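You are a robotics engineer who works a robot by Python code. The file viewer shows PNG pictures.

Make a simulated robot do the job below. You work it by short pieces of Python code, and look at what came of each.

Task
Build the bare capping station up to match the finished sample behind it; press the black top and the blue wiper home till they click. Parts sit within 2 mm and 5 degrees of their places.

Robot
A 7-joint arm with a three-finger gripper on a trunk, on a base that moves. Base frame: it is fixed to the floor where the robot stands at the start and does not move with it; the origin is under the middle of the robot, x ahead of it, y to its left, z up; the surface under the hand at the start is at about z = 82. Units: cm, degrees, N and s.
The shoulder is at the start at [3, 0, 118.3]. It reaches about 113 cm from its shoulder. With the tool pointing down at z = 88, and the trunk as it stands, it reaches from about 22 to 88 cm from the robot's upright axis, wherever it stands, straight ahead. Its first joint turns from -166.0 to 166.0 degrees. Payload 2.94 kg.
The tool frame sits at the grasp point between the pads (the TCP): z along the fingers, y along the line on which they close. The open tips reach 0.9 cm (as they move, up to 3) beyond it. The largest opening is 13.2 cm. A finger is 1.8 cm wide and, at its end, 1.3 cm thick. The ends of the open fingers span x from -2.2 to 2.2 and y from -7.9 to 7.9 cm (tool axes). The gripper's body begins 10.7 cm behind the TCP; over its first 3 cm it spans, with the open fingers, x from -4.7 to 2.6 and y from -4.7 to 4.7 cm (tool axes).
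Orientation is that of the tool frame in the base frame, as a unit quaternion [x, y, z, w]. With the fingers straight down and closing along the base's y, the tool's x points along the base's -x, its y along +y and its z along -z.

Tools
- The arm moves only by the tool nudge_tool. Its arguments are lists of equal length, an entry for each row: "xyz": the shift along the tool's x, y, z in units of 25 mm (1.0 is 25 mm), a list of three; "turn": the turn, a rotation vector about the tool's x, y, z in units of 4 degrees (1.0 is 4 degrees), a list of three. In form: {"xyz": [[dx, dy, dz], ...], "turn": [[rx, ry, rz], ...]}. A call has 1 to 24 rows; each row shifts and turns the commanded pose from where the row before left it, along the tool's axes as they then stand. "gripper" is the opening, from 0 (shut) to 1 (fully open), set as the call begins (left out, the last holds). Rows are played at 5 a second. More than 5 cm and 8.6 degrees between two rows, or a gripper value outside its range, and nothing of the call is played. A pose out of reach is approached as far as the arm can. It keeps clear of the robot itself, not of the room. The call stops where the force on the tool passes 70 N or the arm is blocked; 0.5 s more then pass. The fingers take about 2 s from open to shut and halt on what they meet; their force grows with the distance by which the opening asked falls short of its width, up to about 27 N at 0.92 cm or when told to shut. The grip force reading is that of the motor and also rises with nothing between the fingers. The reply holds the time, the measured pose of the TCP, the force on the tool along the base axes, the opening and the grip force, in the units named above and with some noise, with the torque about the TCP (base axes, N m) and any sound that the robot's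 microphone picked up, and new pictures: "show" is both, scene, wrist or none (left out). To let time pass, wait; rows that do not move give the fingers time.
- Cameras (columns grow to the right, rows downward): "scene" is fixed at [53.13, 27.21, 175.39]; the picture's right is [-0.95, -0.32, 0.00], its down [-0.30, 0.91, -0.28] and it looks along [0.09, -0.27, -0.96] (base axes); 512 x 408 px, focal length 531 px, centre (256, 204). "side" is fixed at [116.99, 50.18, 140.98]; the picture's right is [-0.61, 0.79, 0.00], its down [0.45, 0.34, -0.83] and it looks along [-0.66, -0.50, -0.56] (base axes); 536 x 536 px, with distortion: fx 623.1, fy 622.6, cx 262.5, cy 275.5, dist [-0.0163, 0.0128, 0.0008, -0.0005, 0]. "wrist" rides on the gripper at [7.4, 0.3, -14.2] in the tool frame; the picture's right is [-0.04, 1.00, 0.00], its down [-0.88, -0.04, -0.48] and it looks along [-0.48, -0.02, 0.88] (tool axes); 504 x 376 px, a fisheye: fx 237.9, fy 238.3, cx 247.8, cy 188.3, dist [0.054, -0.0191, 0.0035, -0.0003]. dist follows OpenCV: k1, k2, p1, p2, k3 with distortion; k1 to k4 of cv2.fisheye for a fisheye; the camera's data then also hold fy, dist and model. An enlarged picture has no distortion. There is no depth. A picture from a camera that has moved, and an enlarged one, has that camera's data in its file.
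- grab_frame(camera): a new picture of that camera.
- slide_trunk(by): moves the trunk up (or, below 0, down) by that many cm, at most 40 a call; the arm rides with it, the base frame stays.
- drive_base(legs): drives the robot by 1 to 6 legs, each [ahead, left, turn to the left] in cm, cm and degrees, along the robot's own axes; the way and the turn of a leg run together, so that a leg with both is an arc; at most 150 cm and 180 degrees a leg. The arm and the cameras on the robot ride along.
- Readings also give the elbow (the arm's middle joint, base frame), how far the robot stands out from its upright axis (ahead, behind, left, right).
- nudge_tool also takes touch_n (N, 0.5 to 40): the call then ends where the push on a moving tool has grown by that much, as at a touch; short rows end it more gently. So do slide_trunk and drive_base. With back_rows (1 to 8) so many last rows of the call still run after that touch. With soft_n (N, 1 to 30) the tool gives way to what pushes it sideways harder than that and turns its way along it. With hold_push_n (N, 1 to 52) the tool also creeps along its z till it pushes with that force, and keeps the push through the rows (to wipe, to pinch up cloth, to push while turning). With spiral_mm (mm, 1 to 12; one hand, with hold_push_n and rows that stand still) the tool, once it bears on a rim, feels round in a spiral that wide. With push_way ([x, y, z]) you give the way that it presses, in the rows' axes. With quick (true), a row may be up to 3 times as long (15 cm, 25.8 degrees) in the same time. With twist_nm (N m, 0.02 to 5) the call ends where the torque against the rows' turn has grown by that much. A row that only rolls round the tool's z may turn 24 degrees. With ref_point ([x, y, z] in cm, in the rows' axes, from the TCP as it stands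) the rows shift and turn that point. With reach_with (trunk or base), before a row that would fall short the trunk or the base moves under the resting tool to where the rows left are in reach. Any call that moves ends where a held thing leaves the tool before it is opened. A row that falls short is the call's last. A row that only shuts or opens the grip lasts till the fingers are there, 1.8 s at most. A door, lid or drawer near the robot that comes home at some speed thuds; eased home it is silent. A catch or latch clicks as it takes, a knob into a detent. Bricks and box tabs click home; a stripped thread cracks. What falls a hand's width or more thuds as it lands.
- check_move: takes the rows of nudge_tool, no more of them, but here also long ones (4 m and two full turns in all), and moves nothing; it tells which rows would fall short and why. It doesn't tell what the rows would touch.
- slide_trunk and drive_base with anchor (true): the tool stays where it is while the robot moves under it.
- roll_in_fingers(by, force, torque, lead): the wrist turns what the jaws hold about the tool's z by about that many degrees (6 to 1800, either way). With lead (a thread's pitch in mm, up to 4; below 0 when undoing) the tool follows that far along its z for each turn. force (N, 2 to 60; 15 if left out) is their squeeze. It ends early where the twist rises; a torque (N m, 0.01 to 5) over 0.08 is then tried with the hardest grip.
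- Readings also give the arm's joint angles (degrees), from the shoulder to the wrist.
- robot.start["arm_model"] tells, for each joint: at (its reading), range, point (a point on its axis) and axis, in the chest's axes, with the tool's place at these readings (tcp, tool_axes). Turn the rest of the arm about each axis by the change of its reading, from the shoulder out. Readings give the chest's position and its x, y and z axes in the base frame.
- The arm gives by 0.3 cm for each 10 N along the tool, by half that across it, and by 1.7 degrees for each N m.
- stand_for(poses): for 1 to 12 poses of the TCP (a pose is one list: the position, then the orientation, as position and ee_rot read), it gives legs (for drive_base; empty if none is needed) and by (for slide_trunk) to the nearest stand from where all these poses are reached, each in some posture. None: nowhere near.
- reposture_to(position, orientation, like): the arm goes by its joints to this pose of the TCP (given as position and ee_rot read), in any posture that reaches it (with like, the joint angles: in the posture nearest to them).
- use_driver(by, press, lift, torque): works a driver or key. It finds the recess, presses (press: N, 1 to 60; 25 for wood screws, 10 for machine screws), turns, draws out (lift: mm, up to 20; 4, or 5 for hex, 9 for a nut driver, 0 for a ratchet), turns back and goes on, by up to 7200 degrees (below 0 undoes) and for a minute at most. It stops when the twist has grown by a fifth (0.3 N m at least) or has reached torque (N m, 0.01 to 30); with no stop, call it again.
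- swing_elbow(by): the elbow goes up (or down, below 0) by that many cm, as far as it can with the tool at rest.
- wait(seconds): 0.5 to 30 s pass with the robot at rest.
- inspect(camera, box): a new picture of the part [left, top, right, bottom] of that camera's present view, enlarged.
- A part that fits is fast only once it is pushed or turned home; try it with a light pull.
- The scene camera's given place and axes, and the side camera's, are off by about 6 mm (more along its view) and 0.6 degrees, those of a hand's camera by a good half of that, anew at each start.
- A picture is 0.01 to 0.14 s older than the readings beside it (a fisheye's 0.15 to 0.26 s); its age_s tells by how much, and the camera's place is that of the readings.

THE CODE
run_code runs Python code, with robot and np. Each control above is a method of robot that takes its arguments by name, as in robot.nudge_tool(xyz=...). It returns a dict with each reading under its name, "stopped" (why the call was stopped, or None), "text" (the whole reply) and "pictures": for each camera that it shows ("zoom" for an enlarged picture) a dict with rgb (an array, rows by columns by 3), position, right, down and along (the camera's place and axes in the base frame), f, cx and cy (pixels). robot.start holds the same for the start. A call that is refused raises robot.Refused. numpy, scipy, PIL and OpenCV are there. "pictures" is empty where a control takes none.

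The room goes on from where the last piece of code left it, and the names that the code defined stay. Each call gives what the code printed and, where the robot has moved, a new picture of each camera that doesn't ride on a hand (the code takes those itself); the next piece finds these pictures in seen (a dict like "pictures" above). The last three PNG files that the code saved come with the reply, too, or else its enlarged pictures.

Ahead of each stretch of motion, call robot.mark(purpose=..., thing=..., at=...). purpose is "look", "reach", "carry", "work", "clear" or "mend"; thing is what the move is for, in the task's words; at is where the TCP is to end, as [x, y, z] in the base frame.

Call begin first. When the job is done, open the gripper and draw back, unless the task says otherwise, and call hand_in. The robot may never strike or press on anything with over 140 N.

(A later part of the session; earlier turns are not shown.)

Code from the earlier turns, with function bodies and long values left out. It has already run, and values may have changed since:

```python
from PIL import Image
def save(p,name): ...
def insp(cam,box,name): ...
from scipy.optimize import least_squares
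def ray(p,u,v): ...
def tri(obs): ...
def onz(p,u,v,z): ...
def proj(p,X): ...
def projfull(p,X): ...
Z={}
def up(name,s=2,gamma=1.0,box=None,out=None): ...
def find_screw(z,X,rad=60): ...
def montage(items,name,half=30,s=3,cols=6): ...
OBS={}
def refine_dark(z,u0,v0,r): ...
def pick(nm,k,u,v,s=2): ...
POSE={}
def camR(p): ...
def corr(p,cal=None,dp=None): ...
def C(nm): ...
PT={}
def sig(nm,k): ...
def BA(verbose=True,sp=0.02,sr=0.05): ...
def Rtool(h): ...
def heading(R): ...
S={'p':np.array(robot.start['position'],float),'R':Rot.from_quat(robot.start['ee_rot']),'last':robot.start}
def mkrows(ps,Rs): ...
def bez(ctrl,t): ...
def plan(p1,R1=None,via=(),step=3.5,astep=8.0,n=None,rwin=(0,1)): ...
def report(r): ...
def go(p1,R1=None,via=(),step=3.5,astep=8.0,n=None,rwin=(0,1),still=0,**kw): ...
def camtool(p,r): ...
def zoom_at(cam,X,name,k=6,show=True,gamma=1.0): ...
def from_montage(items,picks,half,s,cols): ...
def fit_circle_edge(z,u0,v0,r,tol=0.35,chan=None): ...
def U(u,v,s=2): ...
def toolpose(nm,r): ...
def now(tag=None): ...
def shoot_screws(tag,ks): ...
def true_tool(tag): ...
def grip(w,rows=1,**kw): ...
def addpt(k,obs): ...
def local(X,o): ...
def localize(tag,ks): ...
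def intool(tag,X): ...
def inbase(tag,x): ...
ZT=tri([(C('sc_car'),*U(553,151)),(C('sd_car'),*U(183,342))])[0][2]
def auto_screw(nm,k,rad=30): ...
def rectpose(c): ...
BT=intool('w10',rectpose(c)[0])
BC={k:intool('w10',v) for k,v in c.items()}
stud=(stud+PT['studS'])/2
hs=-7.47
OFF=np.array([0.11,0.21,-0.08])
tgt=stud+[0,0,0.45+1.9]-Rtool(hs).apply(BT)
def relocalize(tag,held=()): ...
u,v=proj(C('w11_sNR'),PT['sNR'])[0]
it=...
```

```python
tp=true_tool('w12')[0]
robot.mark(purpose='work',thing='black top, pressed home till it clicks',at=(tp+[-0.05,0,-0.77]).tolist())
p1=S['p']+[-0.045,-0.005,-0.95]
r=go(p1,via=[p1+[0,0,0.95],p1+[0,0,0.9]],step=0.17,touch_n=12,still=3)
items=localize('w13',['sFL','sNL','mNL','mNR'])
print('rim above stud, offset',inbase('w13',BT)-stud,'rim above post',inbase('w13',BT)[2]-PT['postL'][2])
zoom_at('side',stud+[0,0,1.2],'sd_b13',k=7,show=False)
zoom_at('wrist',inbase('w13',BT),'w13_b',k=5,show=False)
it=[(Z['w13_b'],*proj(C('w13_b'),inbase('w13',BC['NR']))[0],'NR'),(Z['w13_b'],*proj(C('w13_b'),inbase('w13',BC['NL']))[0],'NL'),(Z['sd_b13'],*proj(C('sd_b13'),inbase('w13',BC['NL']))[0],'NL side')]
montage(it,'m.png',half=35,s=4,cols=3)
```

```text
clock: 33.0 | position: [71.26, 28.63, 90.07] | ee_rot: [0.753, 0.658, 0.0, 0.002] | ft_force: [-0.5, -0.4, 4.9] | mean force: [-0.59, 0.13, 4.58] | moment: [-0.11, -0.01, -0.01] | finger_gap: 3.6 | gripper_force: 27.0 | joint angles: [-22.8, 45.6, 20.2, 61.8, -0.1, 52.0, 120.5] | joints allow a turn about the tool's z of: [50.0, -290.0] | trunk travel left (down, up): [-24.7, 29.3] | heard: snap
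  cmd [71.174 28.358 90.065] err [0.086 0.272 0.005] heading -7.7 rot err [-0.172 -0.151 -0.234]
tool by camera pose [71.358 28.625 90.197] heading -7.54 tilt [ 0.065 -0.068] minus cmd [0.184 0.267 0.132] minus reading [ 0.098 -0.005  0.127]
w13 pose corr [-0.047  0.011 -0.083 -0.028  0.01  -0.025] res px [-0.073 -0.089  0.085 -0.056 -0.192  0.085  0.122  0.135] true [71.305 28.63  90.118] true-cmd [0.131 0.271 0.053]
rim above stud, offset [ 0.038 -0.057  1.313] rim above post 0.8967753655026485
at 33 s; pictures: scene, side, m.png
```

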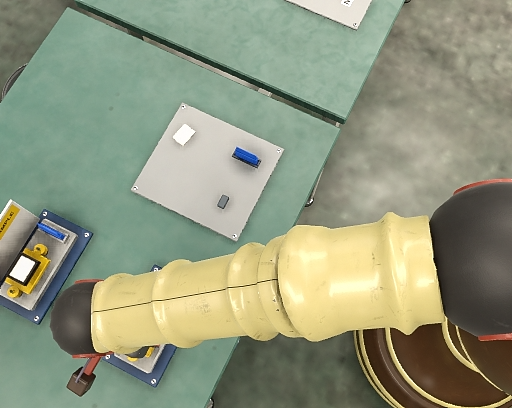

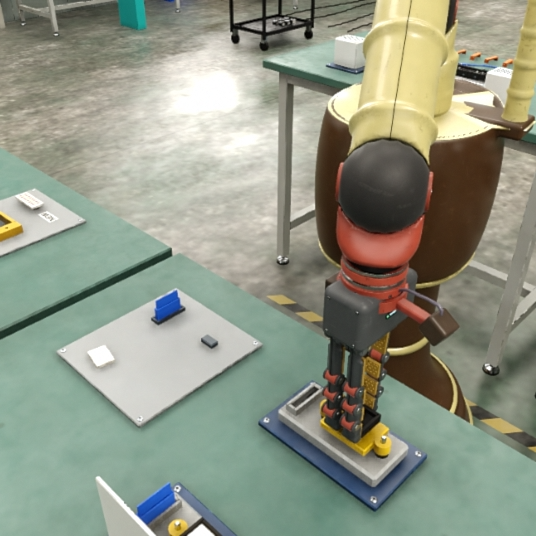

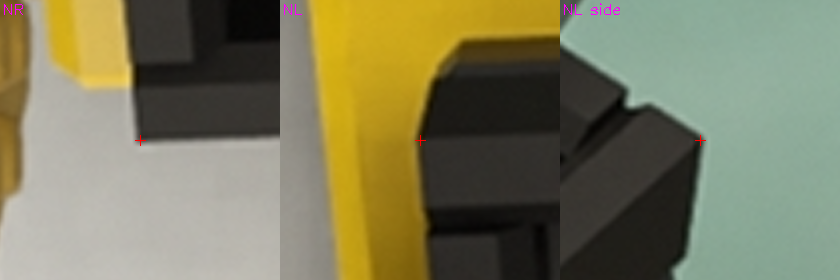

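```python
zoom_at('side',PT['postL']-[0,0,1],'sd_r13',k=14,show=False)
robot.mark(purpose='work',thing='black top, light pull to check the fit',at=(true_tool('w13')[0]+[0,0,0.2]).tolist())
p_home=S['p'].copy()
r=go(S['p']+[0,0,0.42],n=2,touch_n=9,still=3)
items=localize('w14',['sFL','sNL','mNL','mNR'])
print('rim above post',inbase('w14',BT)[2]-PT['postL'][2])
zoom_at('side',PT['postL']-[0,0,1],'sd_r14',k=14,show=False)
Image.fromarray(np.hstack([Z['sd_r13']['rgb'],Z['sd_r14']['rgb']])).save('m.png')
```

```text
clock: 34.2 | position: [71.24, 28.65, 90.36] | ee_rot: [0.752, 0.659, 0.001, 0.0] | ft_force: [1.5, 2.5, -0.6] | mean force: [1.28, 1.24, -1.21] | moment: [0.09, -0.07, 0.02] | finger_gap: 3.6 | gripper_force: 26.9 | joint angles: [-22.6, 45.0, 20.3, 62.3, 0.2, 51.7, 120.1] | joints allow a turn about the tool's z of: [50.0, -290.0] | trunk travel left (down, up): [-24.7, 29.3]
  cmd [71.174 28.358 90.485] err [ 0.066  0.292 -0.125] heading -7.54 rot err [ 0.076 -0.086 -0.072]
tool by camera pose [71.351 28.591 90.279] heading -7.51 tilt [0.058 0.079] minus cmd [ 0.177  0.232 -0.207] minus reading [ 0.111 -0.059 -0.081]
w14 pose corr [-0.053  0.028 -0.024  0.025  0.017 -0.021] res px [ 0.042  0.069 -0.049 -0.05   0.059  0.017 -0.085 -0.068] true [71.291 28.625 90.252] true-cmd [ 0.117  0.267 -0.234]
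rim above post 1.0296376997028318
at 34 s; pictures: scene, side, m.png
```

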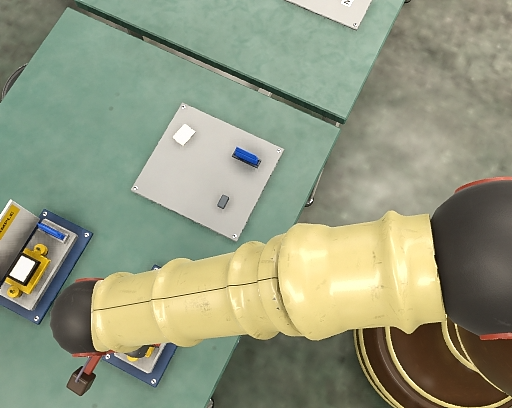

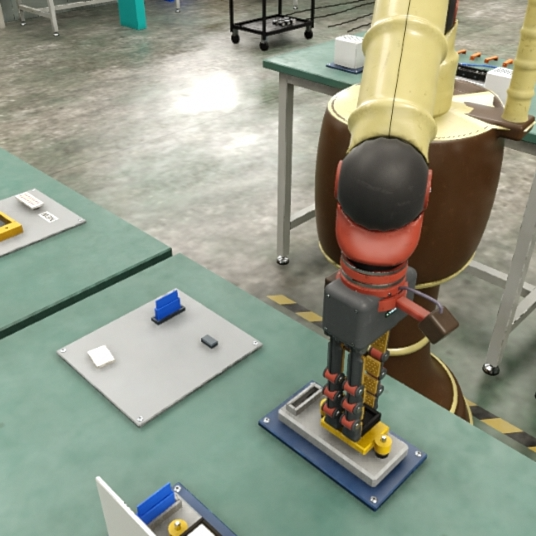

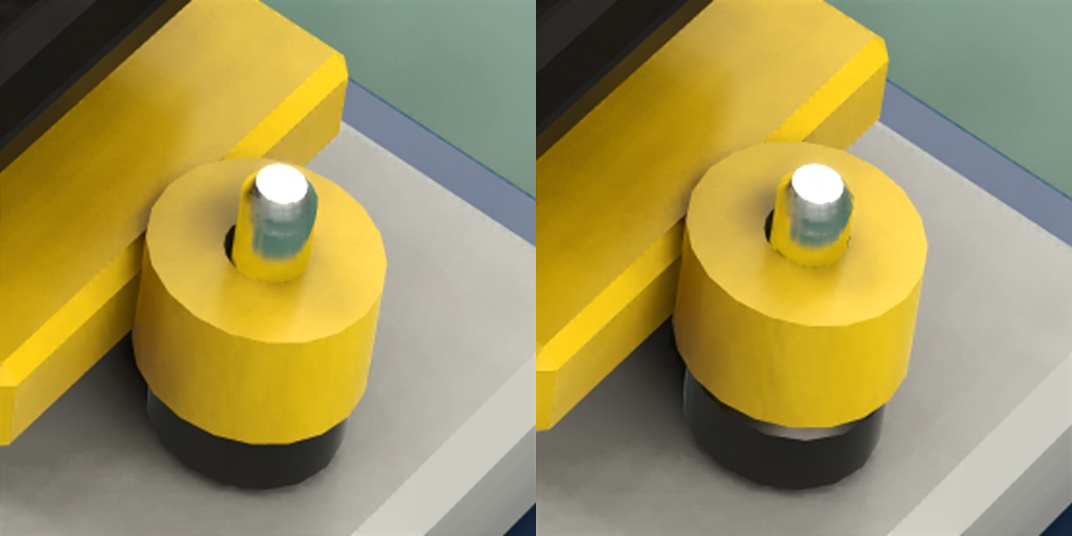

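```python
X=tri([(C('sd_b10'),*U(449,812)),(C('w10_b'),*U(770,172))]);print('lip at 3.6',X,intool('w10',X[0]))
for k,o in {'A':[('sd_b10',820,439),('w10_b',92,486)],'B':[('sd_b10',337,663),('w10_b',981,271)]}.items():
    X=tri([(C(n),*U(u,v)) for n,u,v in o]);print('pin',k,intool('w10',X[0]),X[1])
PD={'FR':[('sc_blk',637,48),('sd_blk',71,332),('w0_blk',220,532)],'NR':[('sc_blk',757,141),('sd_blk',278,252),('w0_blk',251,436)],'NL':[('sc_blk',613,296),('sd_blk',391,420),('w0_blk',415,477)],'FL':[('sc_blk',492,206),('sd_blk',180,500),('w0_blk',378,575)]}
c={k:tri([(C(n),*U(u,v)) for n,u,v in o])[0] for k,o in PD.items()};print(c);pc,hp,l,w=rectpose(c);print(pc,hp,l,w)
robot.mark(purpose='work',thing='black top and carrier, pressed back onto their seat',at=true_tool('w13')[0].tolist())
r=go(p_home+[0,0.02,-0.12],n=3,touch_n=14,still=1)
robot.mark(purpose='clear',thing='black top',at=true_tool('w13')[0].tolist())
r=go(S['p']+[0,0,0.25],n=1,gripper=4.3/13.22,still=3)
gp=np.r_[pc[:2],ZT+0.27+3.2]-Rtool(hp).apply([-0.05,0.02,0])
OFF=np.array([0.05,0.17,-0.1])
hov=gp-OFF+[0,0,1.5]
robot.mark(purpose='reach',thing='white pad',at=gp.tolist())
r=go(hov,Rtool(hp),via=[S['p']+[0,0,8],hov+[0,0,9]],step=3.3,rwin=(0.15,0.9),still=3)
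items=localize('w15',['tFL','tNL','tFR','tNR']);up('wfull')
zoom_at('side',pc+[0,0,1],'sd_p15',k=6,gamma=1.3)
zoom_at('wrist',pc,'w15_p',k=5,gamma=1.3)
```

```text
lip at 3.6 (array([75.447,  4.998, 83.326]), array([0.003, 0.003])) [2.124 1.935 2.979]
pin A [ 0.969 -3.022  0.238] [0.003 0.003]
pin B [2.261 3.053 0.218] [0.002 0.002]
{'FR': array([79.5  , -9.591, 82.983]), 'NR': array([77.11 , -8.732, 83.009]), 'NL': array([78.293, -5.424, 83.025]), 'FL': array([80.682, -6.275, 83.055])}
[78.896 -7.505 83.018] -19.6771986973759 3.5170349164895565 2.5377942076942075
clock: 35.2 | position: [71.15, 28.68, 89.98] | ee_rot: [0.752, 0.659, 0.001, 0.001] | ft_force: [0.3, 1.3, 5.1] | moment: [-0.07, -0.03, 0.04] | finger_gap: 3.6 | gripper_force: 27.0 | joint angles: [-22.8, 45.5, 20.3, 62.0, -0.1, 51.8, 120.4] | joints allow a turn about the tool's z of: [50.0, -290.0] | trunk travel left (down, up): [-24.7, 29.3]
  cmd [71.174 28.378 89.945] err [-0.024  0.302  0.035] heading -7.54 rot err [-0.011 -0.162 -0.072]
clock: 36.1 | position: [71.12, 28.71, 89.82] | ee_rot: [0.752, 0.659, 0.0, 0.001] | ft_force: [0.6, 0.2, 0.1] | mean force: [-0.24, -0.13, 0.64] | moment: [0.0, -0.01, 0.03] | finger_gap: 4.31 | gripper_force: 0.0 | joint angles: [-22.8, 45.4, 20.4, 62.2, -0.1, 51.7, 120.5] | joints allow a turn about the tool's z of: [50.0, -290.0] | trunk travel left (down, up): [-24.7, 29.3]
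  cmd [71.174 28.378 90.195] err [-0.054  0.332 -0.375] heading -7.54 rot err [-0.086 -0.076 -0.072]
clock: 40.0 | position: [79.09, -7.4, 87.41] | ee_rot: [0.818, 0.575, 0.0, 0.001] | ft_force: [0.1, -0.6, 0.8] | mean force: [0.37, -0.06, -0.19] | moment: [-0.02, 0.02, 0.02] | finger_gap: 4.31 | gripper_force: 0.2 | joint angles: [5.6, 51.2, 18.9, 56.3, -0.1, 53.1, 104.3] | joints allow a turn about the tool's z of: [60.0, -270.0] | trunk travel left (down, up): [-24.7, 29.3]
  cmd [78.844 -7.622 87.552] err [ 0.246  0.222 -0.142] heading -19.79 rot err [-0.094 -0.066 -0.113]
tool by camera pose [79.109 -7.519 87.778] heading -19.64 tilt [-0.015 -0.308] minus cmd [0.265 0.103 0.226] minus reading [ 0.019 -0.119  0.368]
miss tFL ((np.float64(259.1566171187213), np.float64(22.907713653034648)), np.float64(-3.0231164897297447))
miss tFR ((np.float64(230.76991224088374), np.float64(218.79451214870326)), np.float64(6.263706442903733))
w15 pose corr [-0.117  0.087 -0.203  0.02  -0.008 -0.018] res px [ 0.042  0.277 -0.099 -0.182] true [78.992 -7.425 87.572] true-cmd [0.148 0.196 0.02 ]
at 40 s; pictures: scene, side, wfull.png, sd_p15.png, w15_p.png
```

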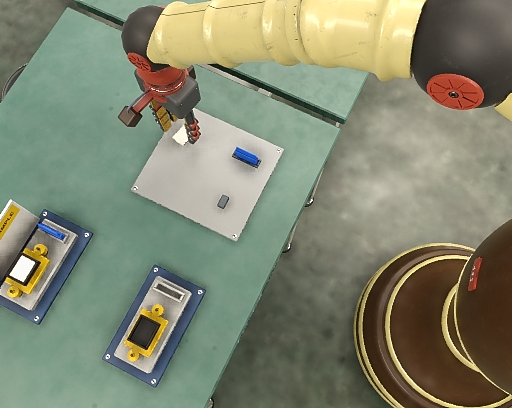

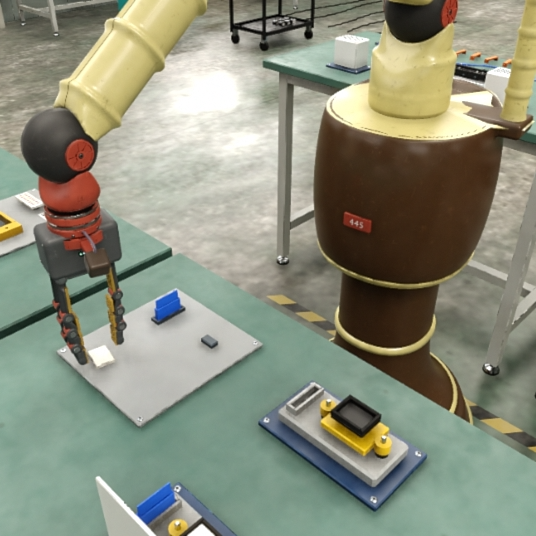

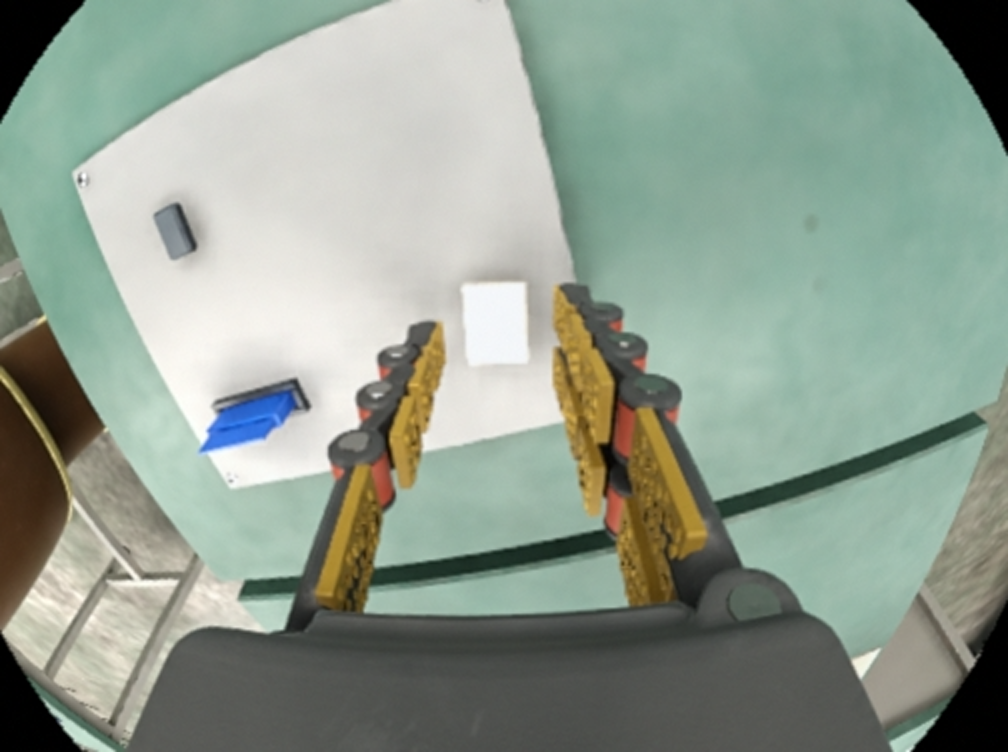

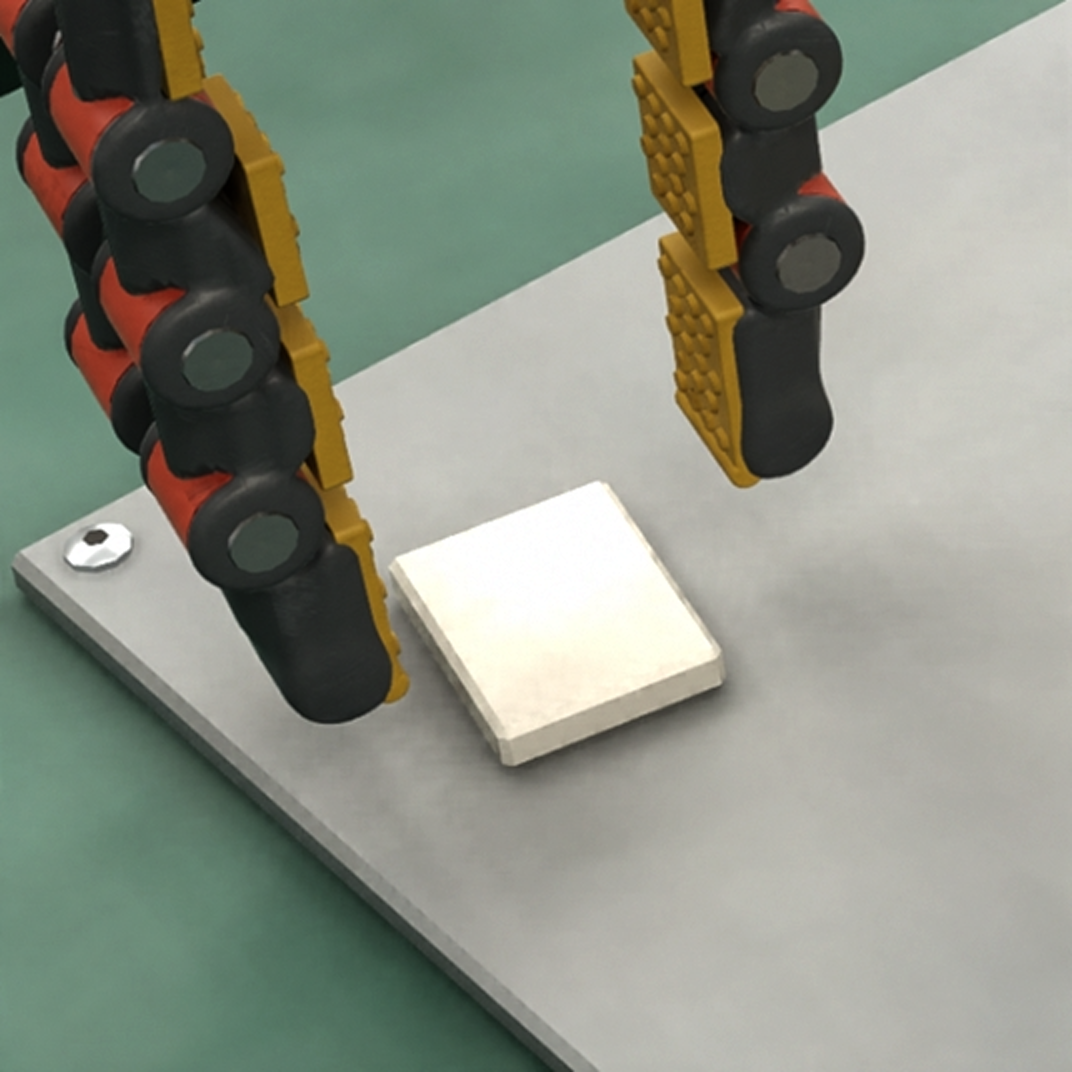

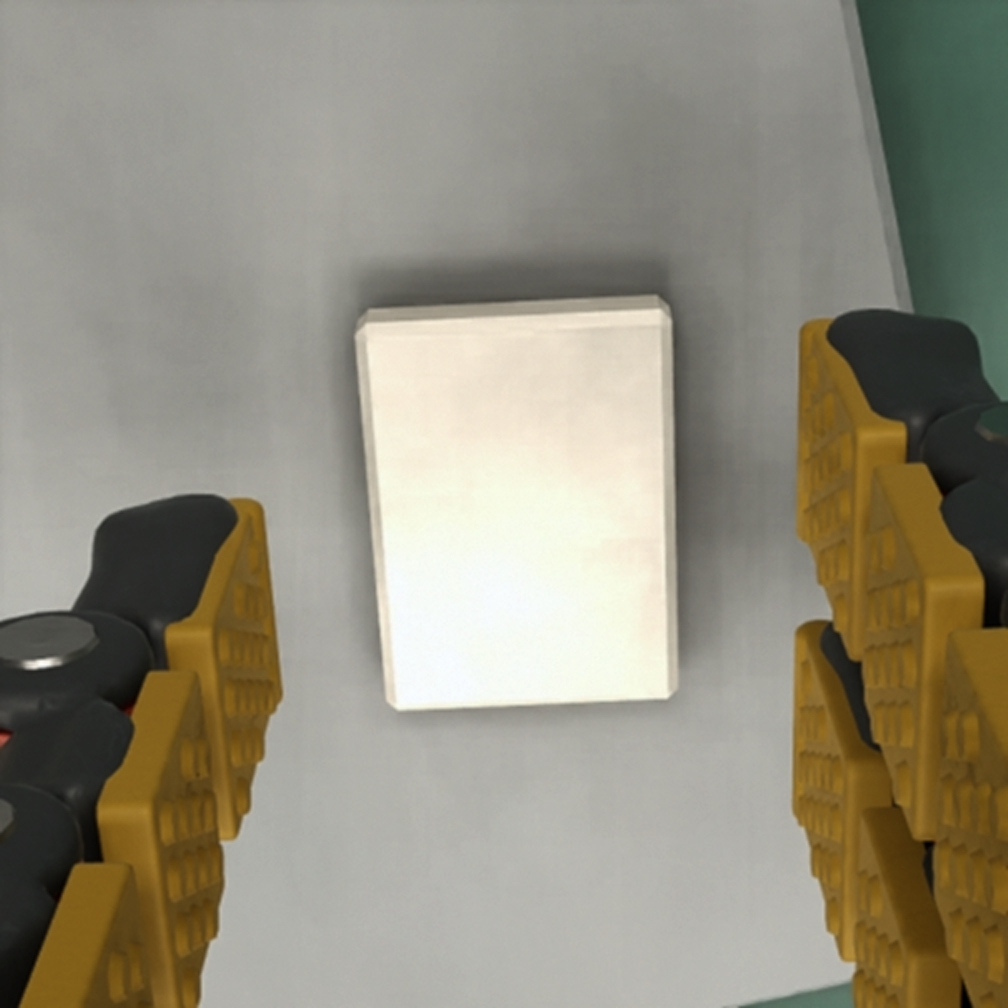

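```python
def pins(g): return np.array([0.96,-(g/2+1.23),0.22]),np.array([2.26,g/2+1.26,0.22])
A_,B_=pins(4.31)
relocalize('w15',held=[('sd_p15',A_,U(808,262)),('sd_p15',B_,U(263,542))])
PD={'FR':[('w15_p',667,698),('sd_p15',397,558)],'NR':[('w15_p',398,710),('sd_p15',598,481)],'NL':[('w15_p',369,338),('sd_p15',713,643)],'FL':[('w15_p',661,324),('sd_p15',508,726)]}
c={k:tri([(C(n),*U(u,v)) for n,u,v in o])[0] for k,o in PD.items()};print(c);pc,hp,l,w=rectpose(c);print(pc,hp,l,w,'thick',pc[2]-ZT)
print('outer',np.linalg.norm(onz(C('w15_p'),*U(356,333),pc[2]-.1)-onz(C('w15_p'),*U(673,318),pc[2]-.1)))
print('lips',tri([(C('w15_p'),*U(246,503)),(C('sd_p15'),*U(746,479))]),tri([(C('w15_p'),*U(817,324)),(C('sd_p15'),*U(397,689))]))
print(intool('w15',pc))
zoom_at('scene',stud+[0,0,1.3],'sc_top',k=9,gamma=0.6)
zoom_at('side',stud+[0,0,1.3],'sd_top',k=8,gamma=0.6)
```

```text
w15 pose corr [-0.063  0.064 -0.177  0.033  0.009 -0.092] res [ 0.038  1.32  -0.642 -0.67  -0.375  0.282  1.492 -0.417] true [79.033 -7.442 87.598] true-cmd [0.189 0.179 0.046]
{'FR': array([79.496, -9.608, 83.023]), 'NR': array([77.151, -8.777, 83.029]), 'NL': array([78.375, -5.382, 83.17 ]), 'FL': array([80.702, -6.222, 83.125])}
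[78.931 -7.497 83.087] -19.70294178066481 3.6042368843419137 2.4803016954931403 thick 0.6052187736917034
outer 2.703246656783652
lips (array([77.148, -5.899, 84.543]), array([0.013, 0.013])) (array([81.937, -6.259, 84.559]), array([0.009, 0.009]))
[-0.065 -0.083  4.511]
at 40 s; pictures: sc_top.png, sd_top.png
```

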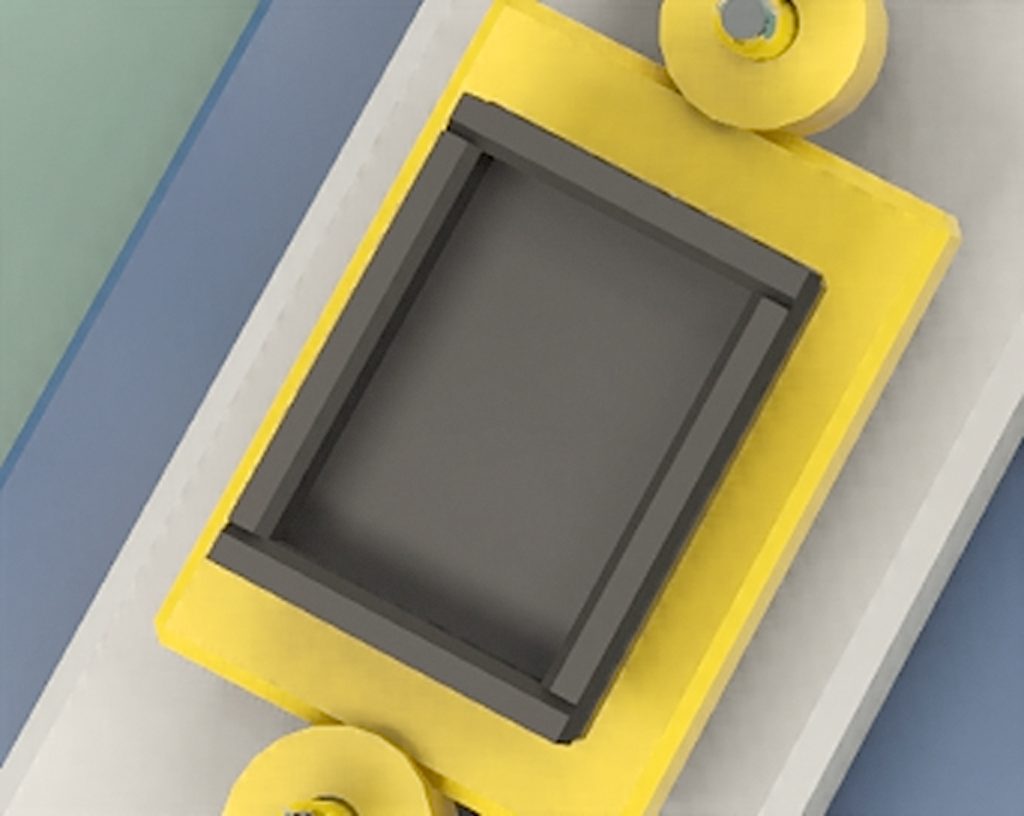

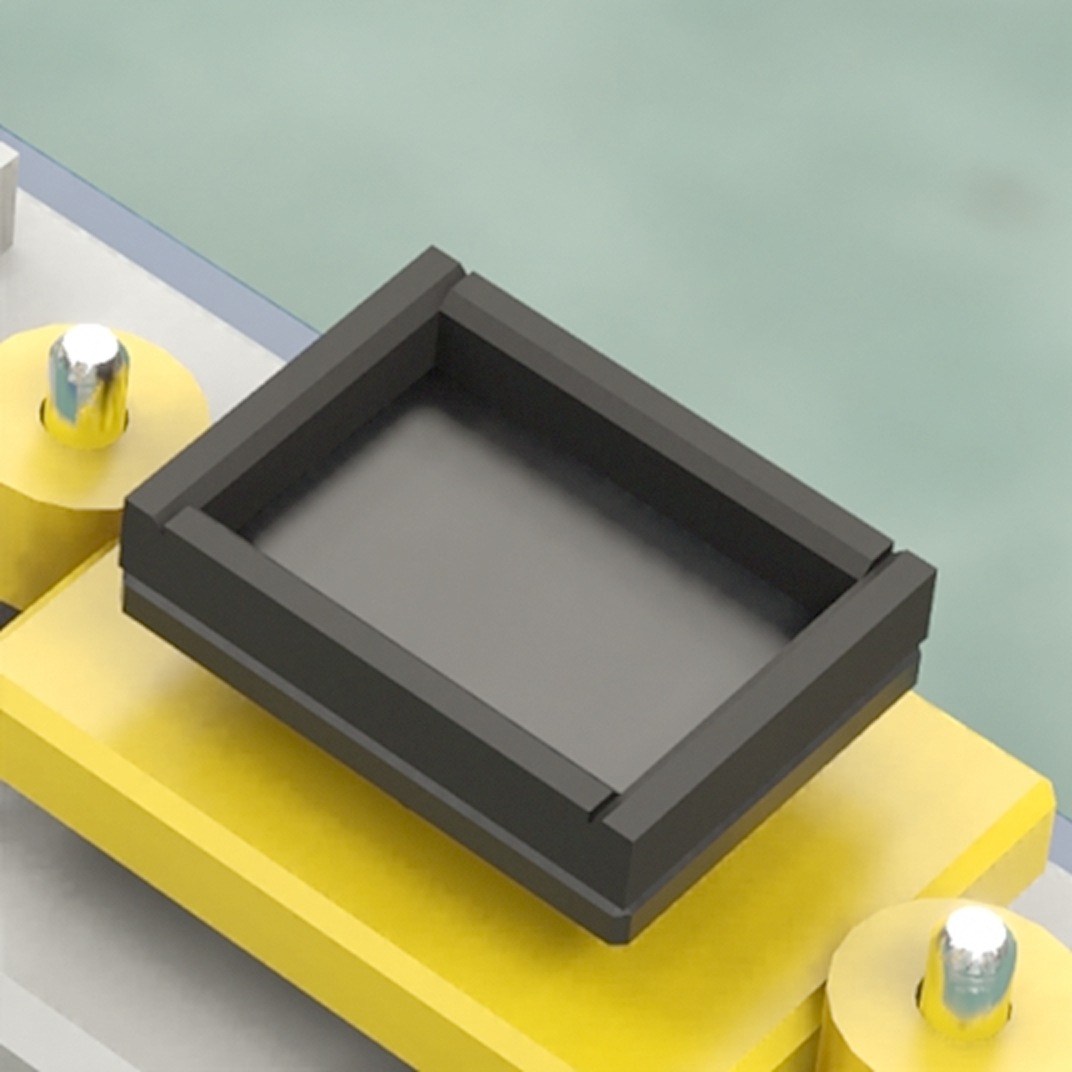

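```python
TD={'FR':[('sc_top',466,93),('sd_top',125,499)],'NR':[('sc_top',810,268),('sd_top',433,244)],'NL':[('sc_top',558,743),('sd_top',938,571)],'FL':[('sc_top',207,558),('sd_top',633,841)]}
TC={k:tri([(C(n),*U(u,v)) for n,u,v in o])[0] for k,o in TD.items()};print(TC,rectpose(TC))
tc,ht,_,_=rectpose(TC)
OFF=true_tool('w15')[0]-S['p']
gp=np.r_[pc[:2],85.87]-Rtool(hp).apply([-0.05,0.02,0])
r=go(gp-OFF,step=0.6,touch_n=6,gripper=3.5/13.22,still=2)
items=localize('w16',['tNL','tNR'])
zoom_at('side',pc+[0,0,1],'sd_p16',k=6,gamma=1.3)
zoom_at('wrist',pc,'w16_p',k=5,gamma=1.3)
```

```text
{'FR': array([72.705, 26.037, 88.162]), 'NR': array([69.19 , 26.492, 88.196]), 'NL': array([69.781, 31.017, 88.148]), 'FL': array([73.323, 30.547, 88.18 ])} (array([71.25 , 28.523, 88.172]), np.float64(-7.54855360571285), np.float64(4.557300245732666), np.float64(3.5585781804259757))
clock: 42.1 | position: [78.89, -7.41, 85.67] | ee_rot: [0.818, 0.575, -0.001, 0.002] | ft_force: [0.8, -0.2, 0.6] | mean force: [-0.07, 0.04, -0.03] | moment: [0.0, -0.04, -0.01] | finger_gap: 3.52 | gripper_force: 0.1 | joint angles: [5.6, 52.3, 19.4, 56.0, -0.2, 51.8, 104.3] | joints allow a turn about the tool's z of: [60.0, -270.0] | trunk travel left (down, up): [-24.7, 29.3]
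  cmd [78.74  -7.623 85.824] err [ 0.15   0.213 -0.154] heading -19.79 rot err [-0.253 -0.038 -0.113]
tool by camera pose [78.874 -7.459 85.655] heading -19.72 tilt [-0.117 -0.244] minus cmd [ 0.134  0.164 -0.169] minus reading [-0.016 -0.049 -0.015]
w16 pose corr [-0.088 -0.011  0.114  0.003  0.028  0.007] res px [-0.101  0.084  0.001  0.015] true [78.78 -7.47 85.77] true-cmd [ 0.039  0.153 -0.054]
at 42 s; pictures: scene, side, sd_p16.png, w16_p.png
```

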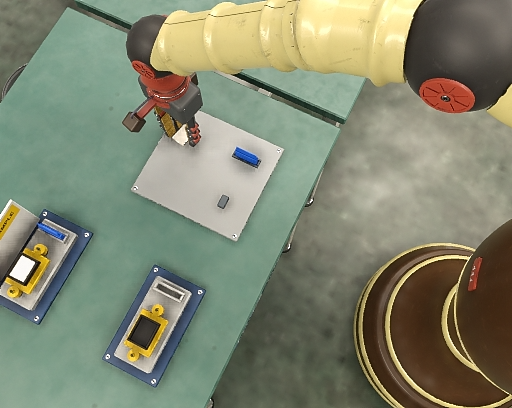

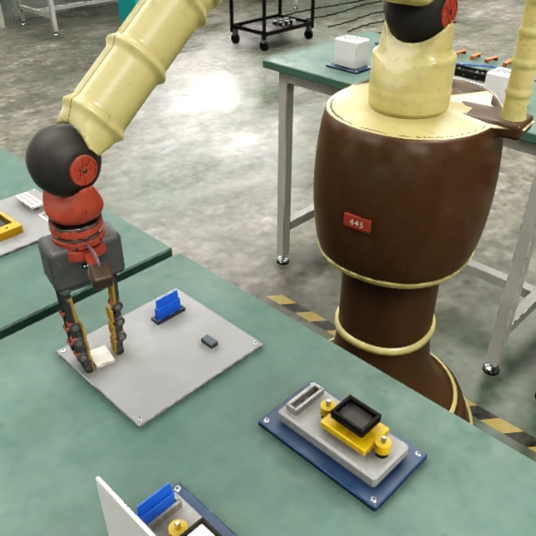

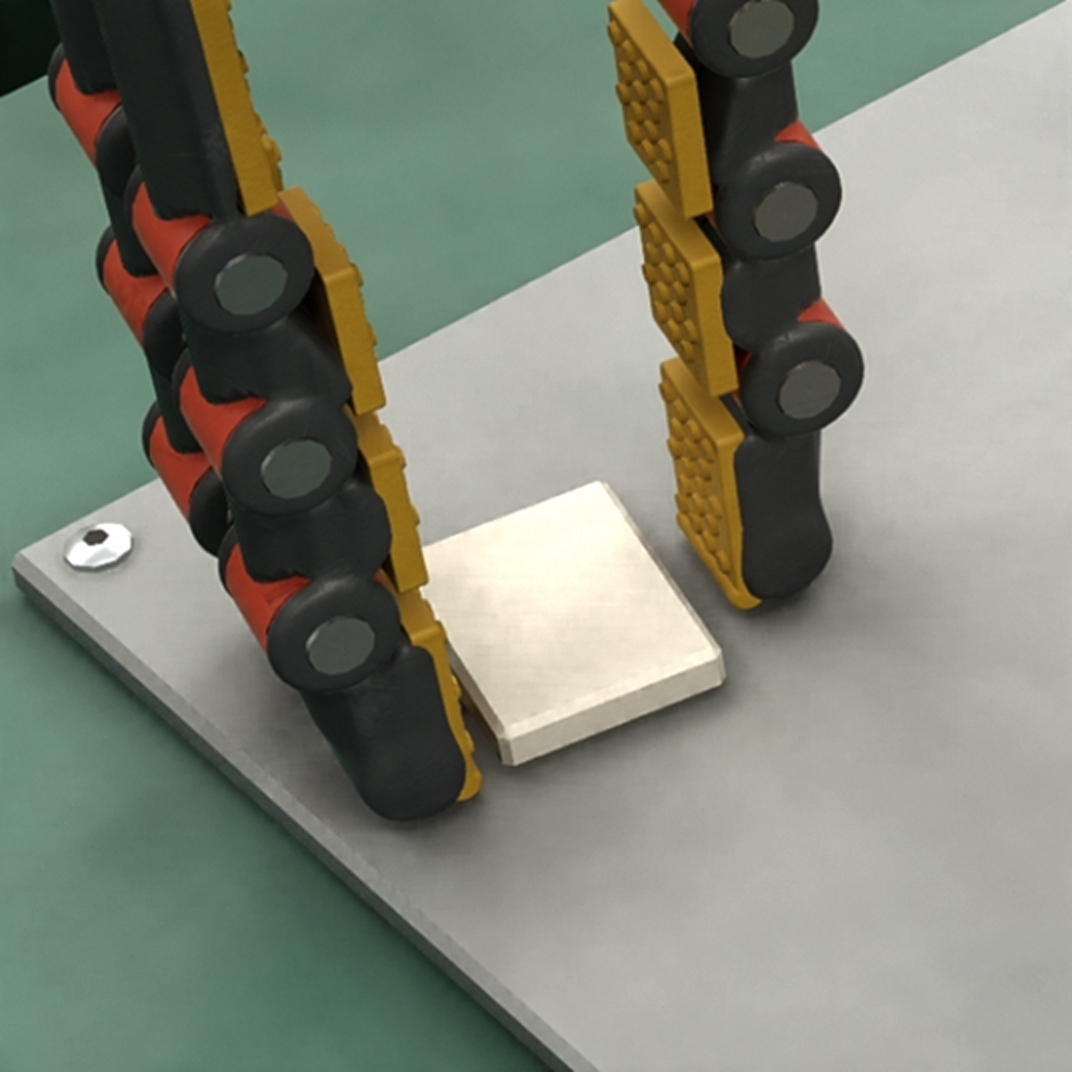

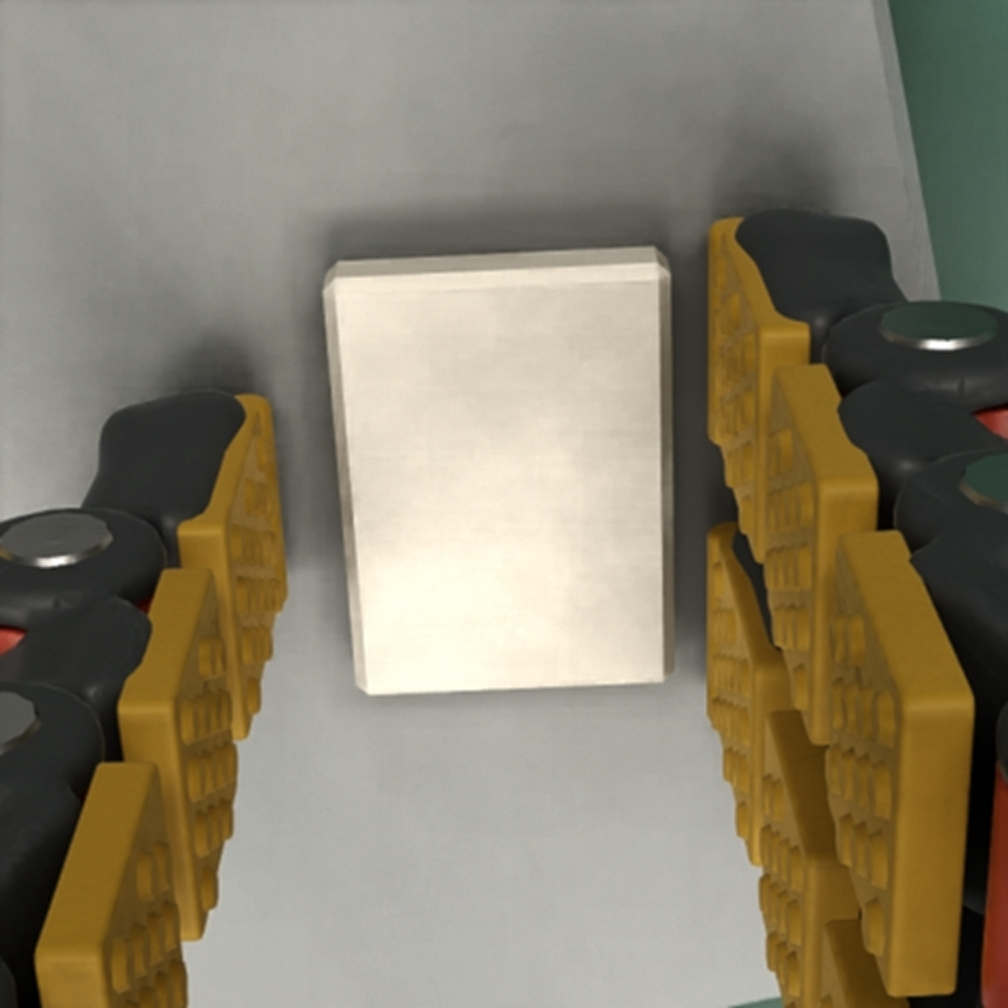

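```python
A_,B_=pins(3.52)
relocalize('w16',held=[('sd_p16',A_,U(810,390)),('sd_p16',B_,U(340,645))])
print('lips',tri([(C('w16_p'),*U(253,399)),(C('sd_p16'),*U(746,600))]),tri([(C('w16_p'),*U(728,222)),(C('sd_p16'),*U(469,787))]),ZT)
PD={'NR':[('w16_p',369,694),('sd_p16',598,481)],'NL':[('w16_p',335,294),('sd_p16',713,645)],'FL':[('w16_p',658,279),('sd_p16',507,728)]}
print({k:tri([(C(n),*U(u,v)) for n,u,v in o])[0] for k,o in PD.items()})
print('foot',tri([(C('w16_p'),*U(339,261)),(C('sd_p16'),*U(721,686))]),tri([(C('w16_p'),*U(654,246)),(C('sd_p16'),*U(514,767))]))
```

```text
w16 pose corr [-0.028 -0.006  0.093 -0.006  0.129 -0.009] res [-0.269  0.833 -0.461  0.122 -0.786 -0.868  1.673 -0.332] true [78.813 -7.466 85.755] true-cmd [ 0.073  0.157 -0.069]
lips (array([77.31 , -6.057, 82.721]), array([0.002, 0.002])) (array([81.351, -6.146, 82.71 ]), array([0.02, 0.02])) 82.48165344434811
{'NR': array([77.169, -8.734, 83.065]), 'NL': array([78.359, -5.373, 83.138]), 'FL': array([80.693, -6.222, 83.089])}
foot (array([78.39 , -5.31 , 82.564]), array([0.003, 0.003])) (array([80.737, -6.148, 82.565]), array([0.008, 0.008]))
at 42 s; pictures: none, as the robot has not moved
```

```python
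r=go(S['p']+[0.06,0,0.18],n=1,gripper=2.2/13.22,still=4)
items=localize('w17',['tNL','tNR'])
zoom_at('side',pc+[0,0,1],'sd_p17',k=6,gamma=1.3)
zoom_at('wrist',pc,'w17_p',k=5,gamma=1.3)
```

```text
clock: 43.1 | position: [78.92, -7.45, 85.67] | ee_rot: [0.818, 0.575, -0.001, 0.001] | ft_force: [-0.8, -0.4, -0.7] | mean force: [0.13, -0.22, -0.07] | moment: [0.02, 0.0, 0.01] | finger_gap: 2.73 | gripper_force: 11.6 | joint angles: [5.6, 52.3, 19.3, 56.0, -0.2, 52.1, 104.3] | joints allow a turn about the tool's z of: [60.0, -270.0] | trunk travel left (down, up): [-24.7, 29.3]
  cmd [78.8   -7.623 86.004] err [ 0.12   0.173 -0.334] heading -19.79 rot err [-0.16   0.028 -0.113]
tool by camera pose [78.891 -7.571 85.899] heading -19.74 tilt [-0.078 -0.296] minus cmd [ 0.091  0.052 -0.105] minus reading [-0.029 -0.121  0.229]
w17 pose corr [-0.054  0.06  -0.01   0.023  0.004 -0.   ] res px [-0.109  0.13   0.005 -0.083] true [78.837 -7.505 85.887] true-cmd [ 0.036  0.118 -0.117]
at 43 s; pictures: scene, side, sd_p17.png, w17_p.png
```

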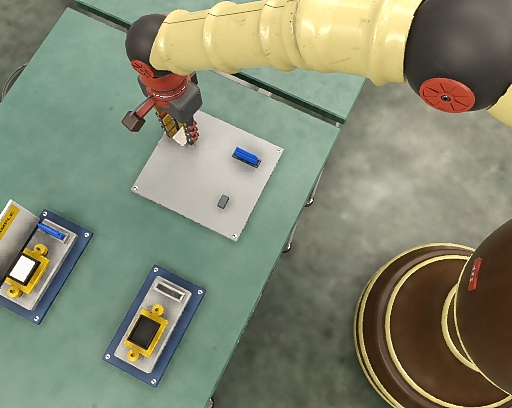

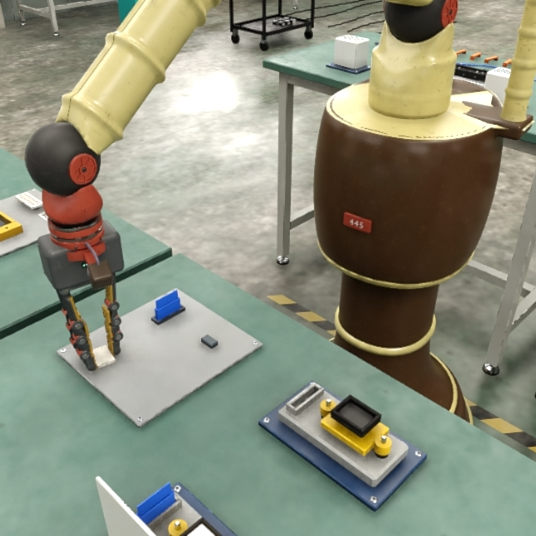

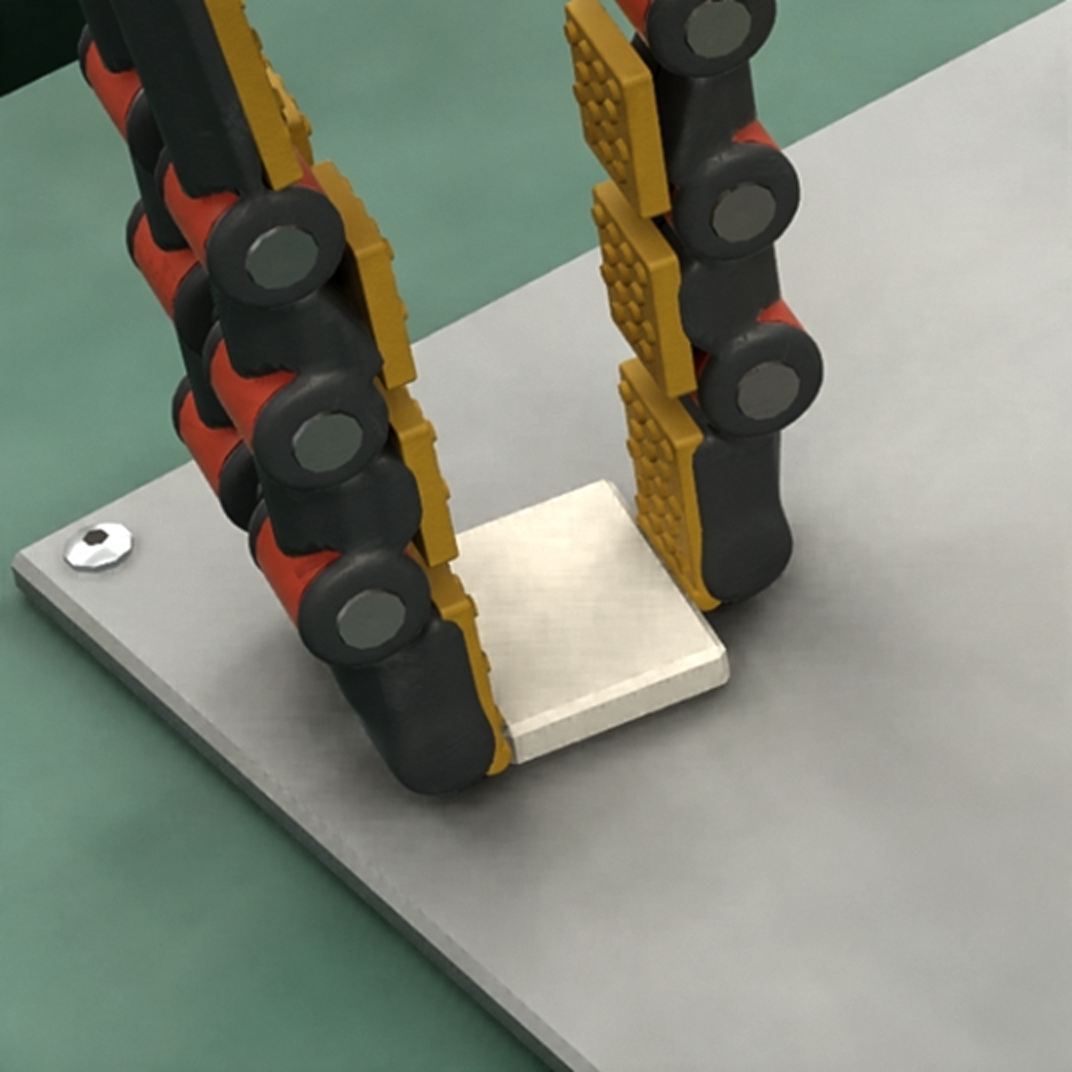

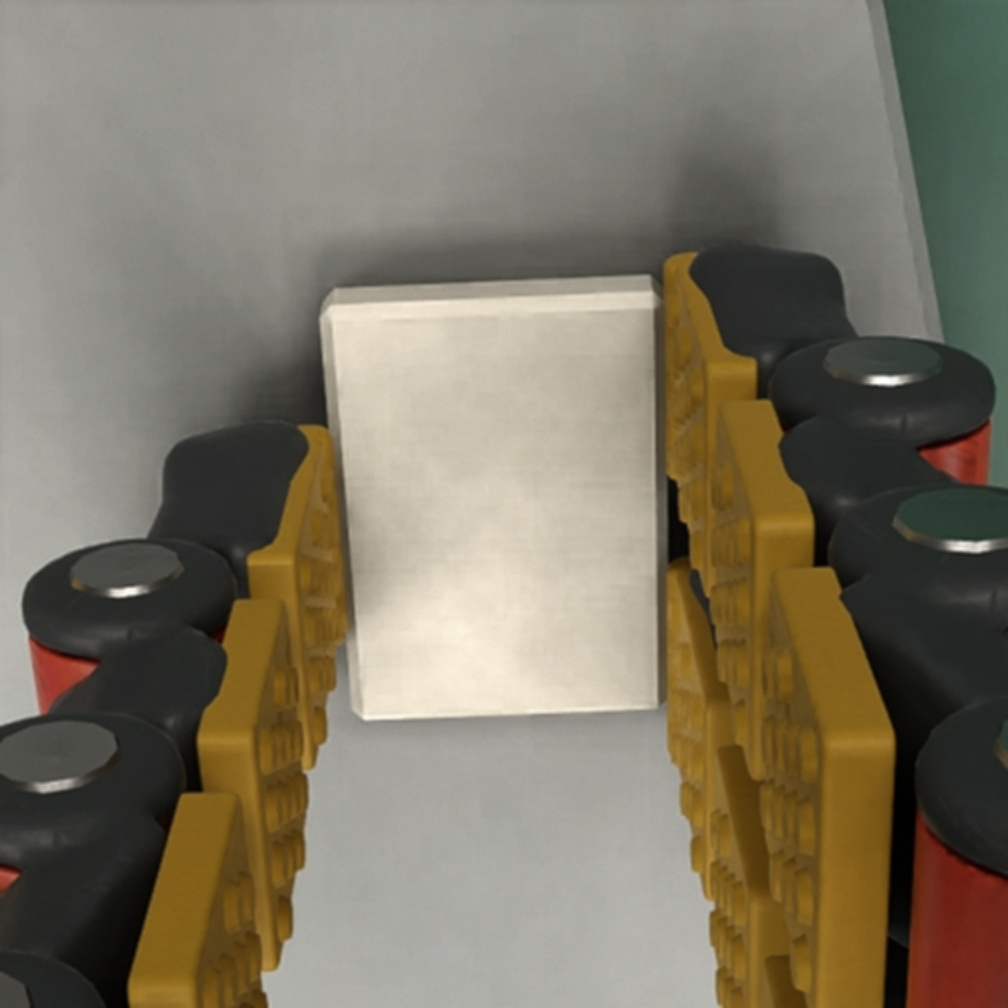

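```python
c={k:onz(C('w17_p'),*U(*uv),83.09) for k,uv in {'NL':(332,323),'FL':(653,308),'NR':(364,717),'FR':(658,707)}.items()}
print(rectpose(c));PTL=intool('w17',rectpose(c)[0]);print(PTL)
PC={k:intool('w17',v) for k,v in c.items()}
dh=rectpose(c)[1]-heading(true_tool('w17')[1]);print(dh)
OFF=np.array([0.07,0.3,-0.12])
Rp=Rtool(ht-dh+0.07)
tgt=tc+[0,0,0.5+0.6]-Rp.apply(PTL)
robot.mark(purpose='carry',thing='white pad into the black top',at=(tgt-[0,0,0.7]).tolist())
r=go(tgt-OFF,Rp,via=[S['p']+[0,0,10.5],tgt+[0,0,4.5]],step=3.2,rwin=(0.1,0.9),still=4)
items=localize('w18',['sFL','sNL','mNL','mNR'])
zoom_at('side',tc+[0,0.5,0.3],'sd_p18',k=8,gamma=0.7)
zoom_at('wrist',inbase('w18',PTL)+[0,0.3,0],'w18_p',k=5,gamma=0.8)
print('need',tc-inbase('w18',PTL),rectpose({k:inbase('w18',v) for k,v in PC.items()}))
print({k:(proj(C('w18_p'),inbase('w18',v))[0]+.5)*2-.5 for k,v in PC.items()})
print({k:(proj(C('sd_p18'),inbase('w18',v))[0]+.5)*2-.5 for k,v in PC.items()})
print({k:(proj(C('w18_p'),v)[0]+.5)*2-.5 for k,v in TC.items()})
```

```text
(array([78.856, -7.49 , 83.09 ]), np.float64(-19.850649546770345), np.float64(3.5186955785405956), np.float64(2.496686765812674))
[0.034 0.012 2.797]
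-0.10647304681174674
clock: 47.2 | position: [71.27, 28.41, 92.09] | ee_rot: [0.75, 0.661, 0.002, -0.001] | ft_force: [0.0, 0.6, 0.4] | mean force: [0.18, 0.2, 0.0] | moment: [0.0, 0.0, 0.0] | finger_gap: 2.67 | gripper_force: 12.2 | joint angles: [-22.5, 43.4, 20.7, 62.3, 0.3, 53.0, 119.5] | joints allow a turn about the tool's z of: [50.0, -290.0] | trunk travel left (down, up): [-24.7, 29.3]
  cmd [71.163 28.191 92.189] err [ 0.107  0.219 -0.099] heading -7.22 rot err [ 0.237 -0.097  0.154]
tool by camera pose [71.269 28.403 92.234] heading -7.15 tilt [0.025 0.199] minus cmd [0.106 0.212 0.046] minus reading [-0.001 -0.007  0.144]
w18 pose corr [-0.014 -0.026 -0.117  0.014  0.018 -0.028] res px [ 0.082  0.142  0.023 -0.071 -0.009 -0.151 -0.163  0.017] true [71.246 28.381 92.116] true-cmd [ 0.083  0.19  -0.072]
need [-0.014  0.1   -1.148] (array([71.263, 28.423, 89.319]), np.float64(-7.283996151173006), np.float64(3.5186955785405973), np.float64(2.4966867658126795))
{'NL': array([342.401, 353.649]), 'FL': array([663.008, 338.667]), 'NR': array([374.361, 747.167]), 'FR': array([668.001, 737.179])}
{'NL': array([772.047, 448.115]), 'FL': array([559.937, 638.175]), 'NR': array([377.823, 203.395]), 'FR': array([160.447, 381.404])}
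{'FR': array([713.299, 715.815]), 'NR': array([321.002, 732.56 ]), 'NL': array([277.697, 234.641]), 'FL': array([718.51 , 218.424])}
at 47 s; pictures: scene, side, sd_p18.png, w18_p.png
```

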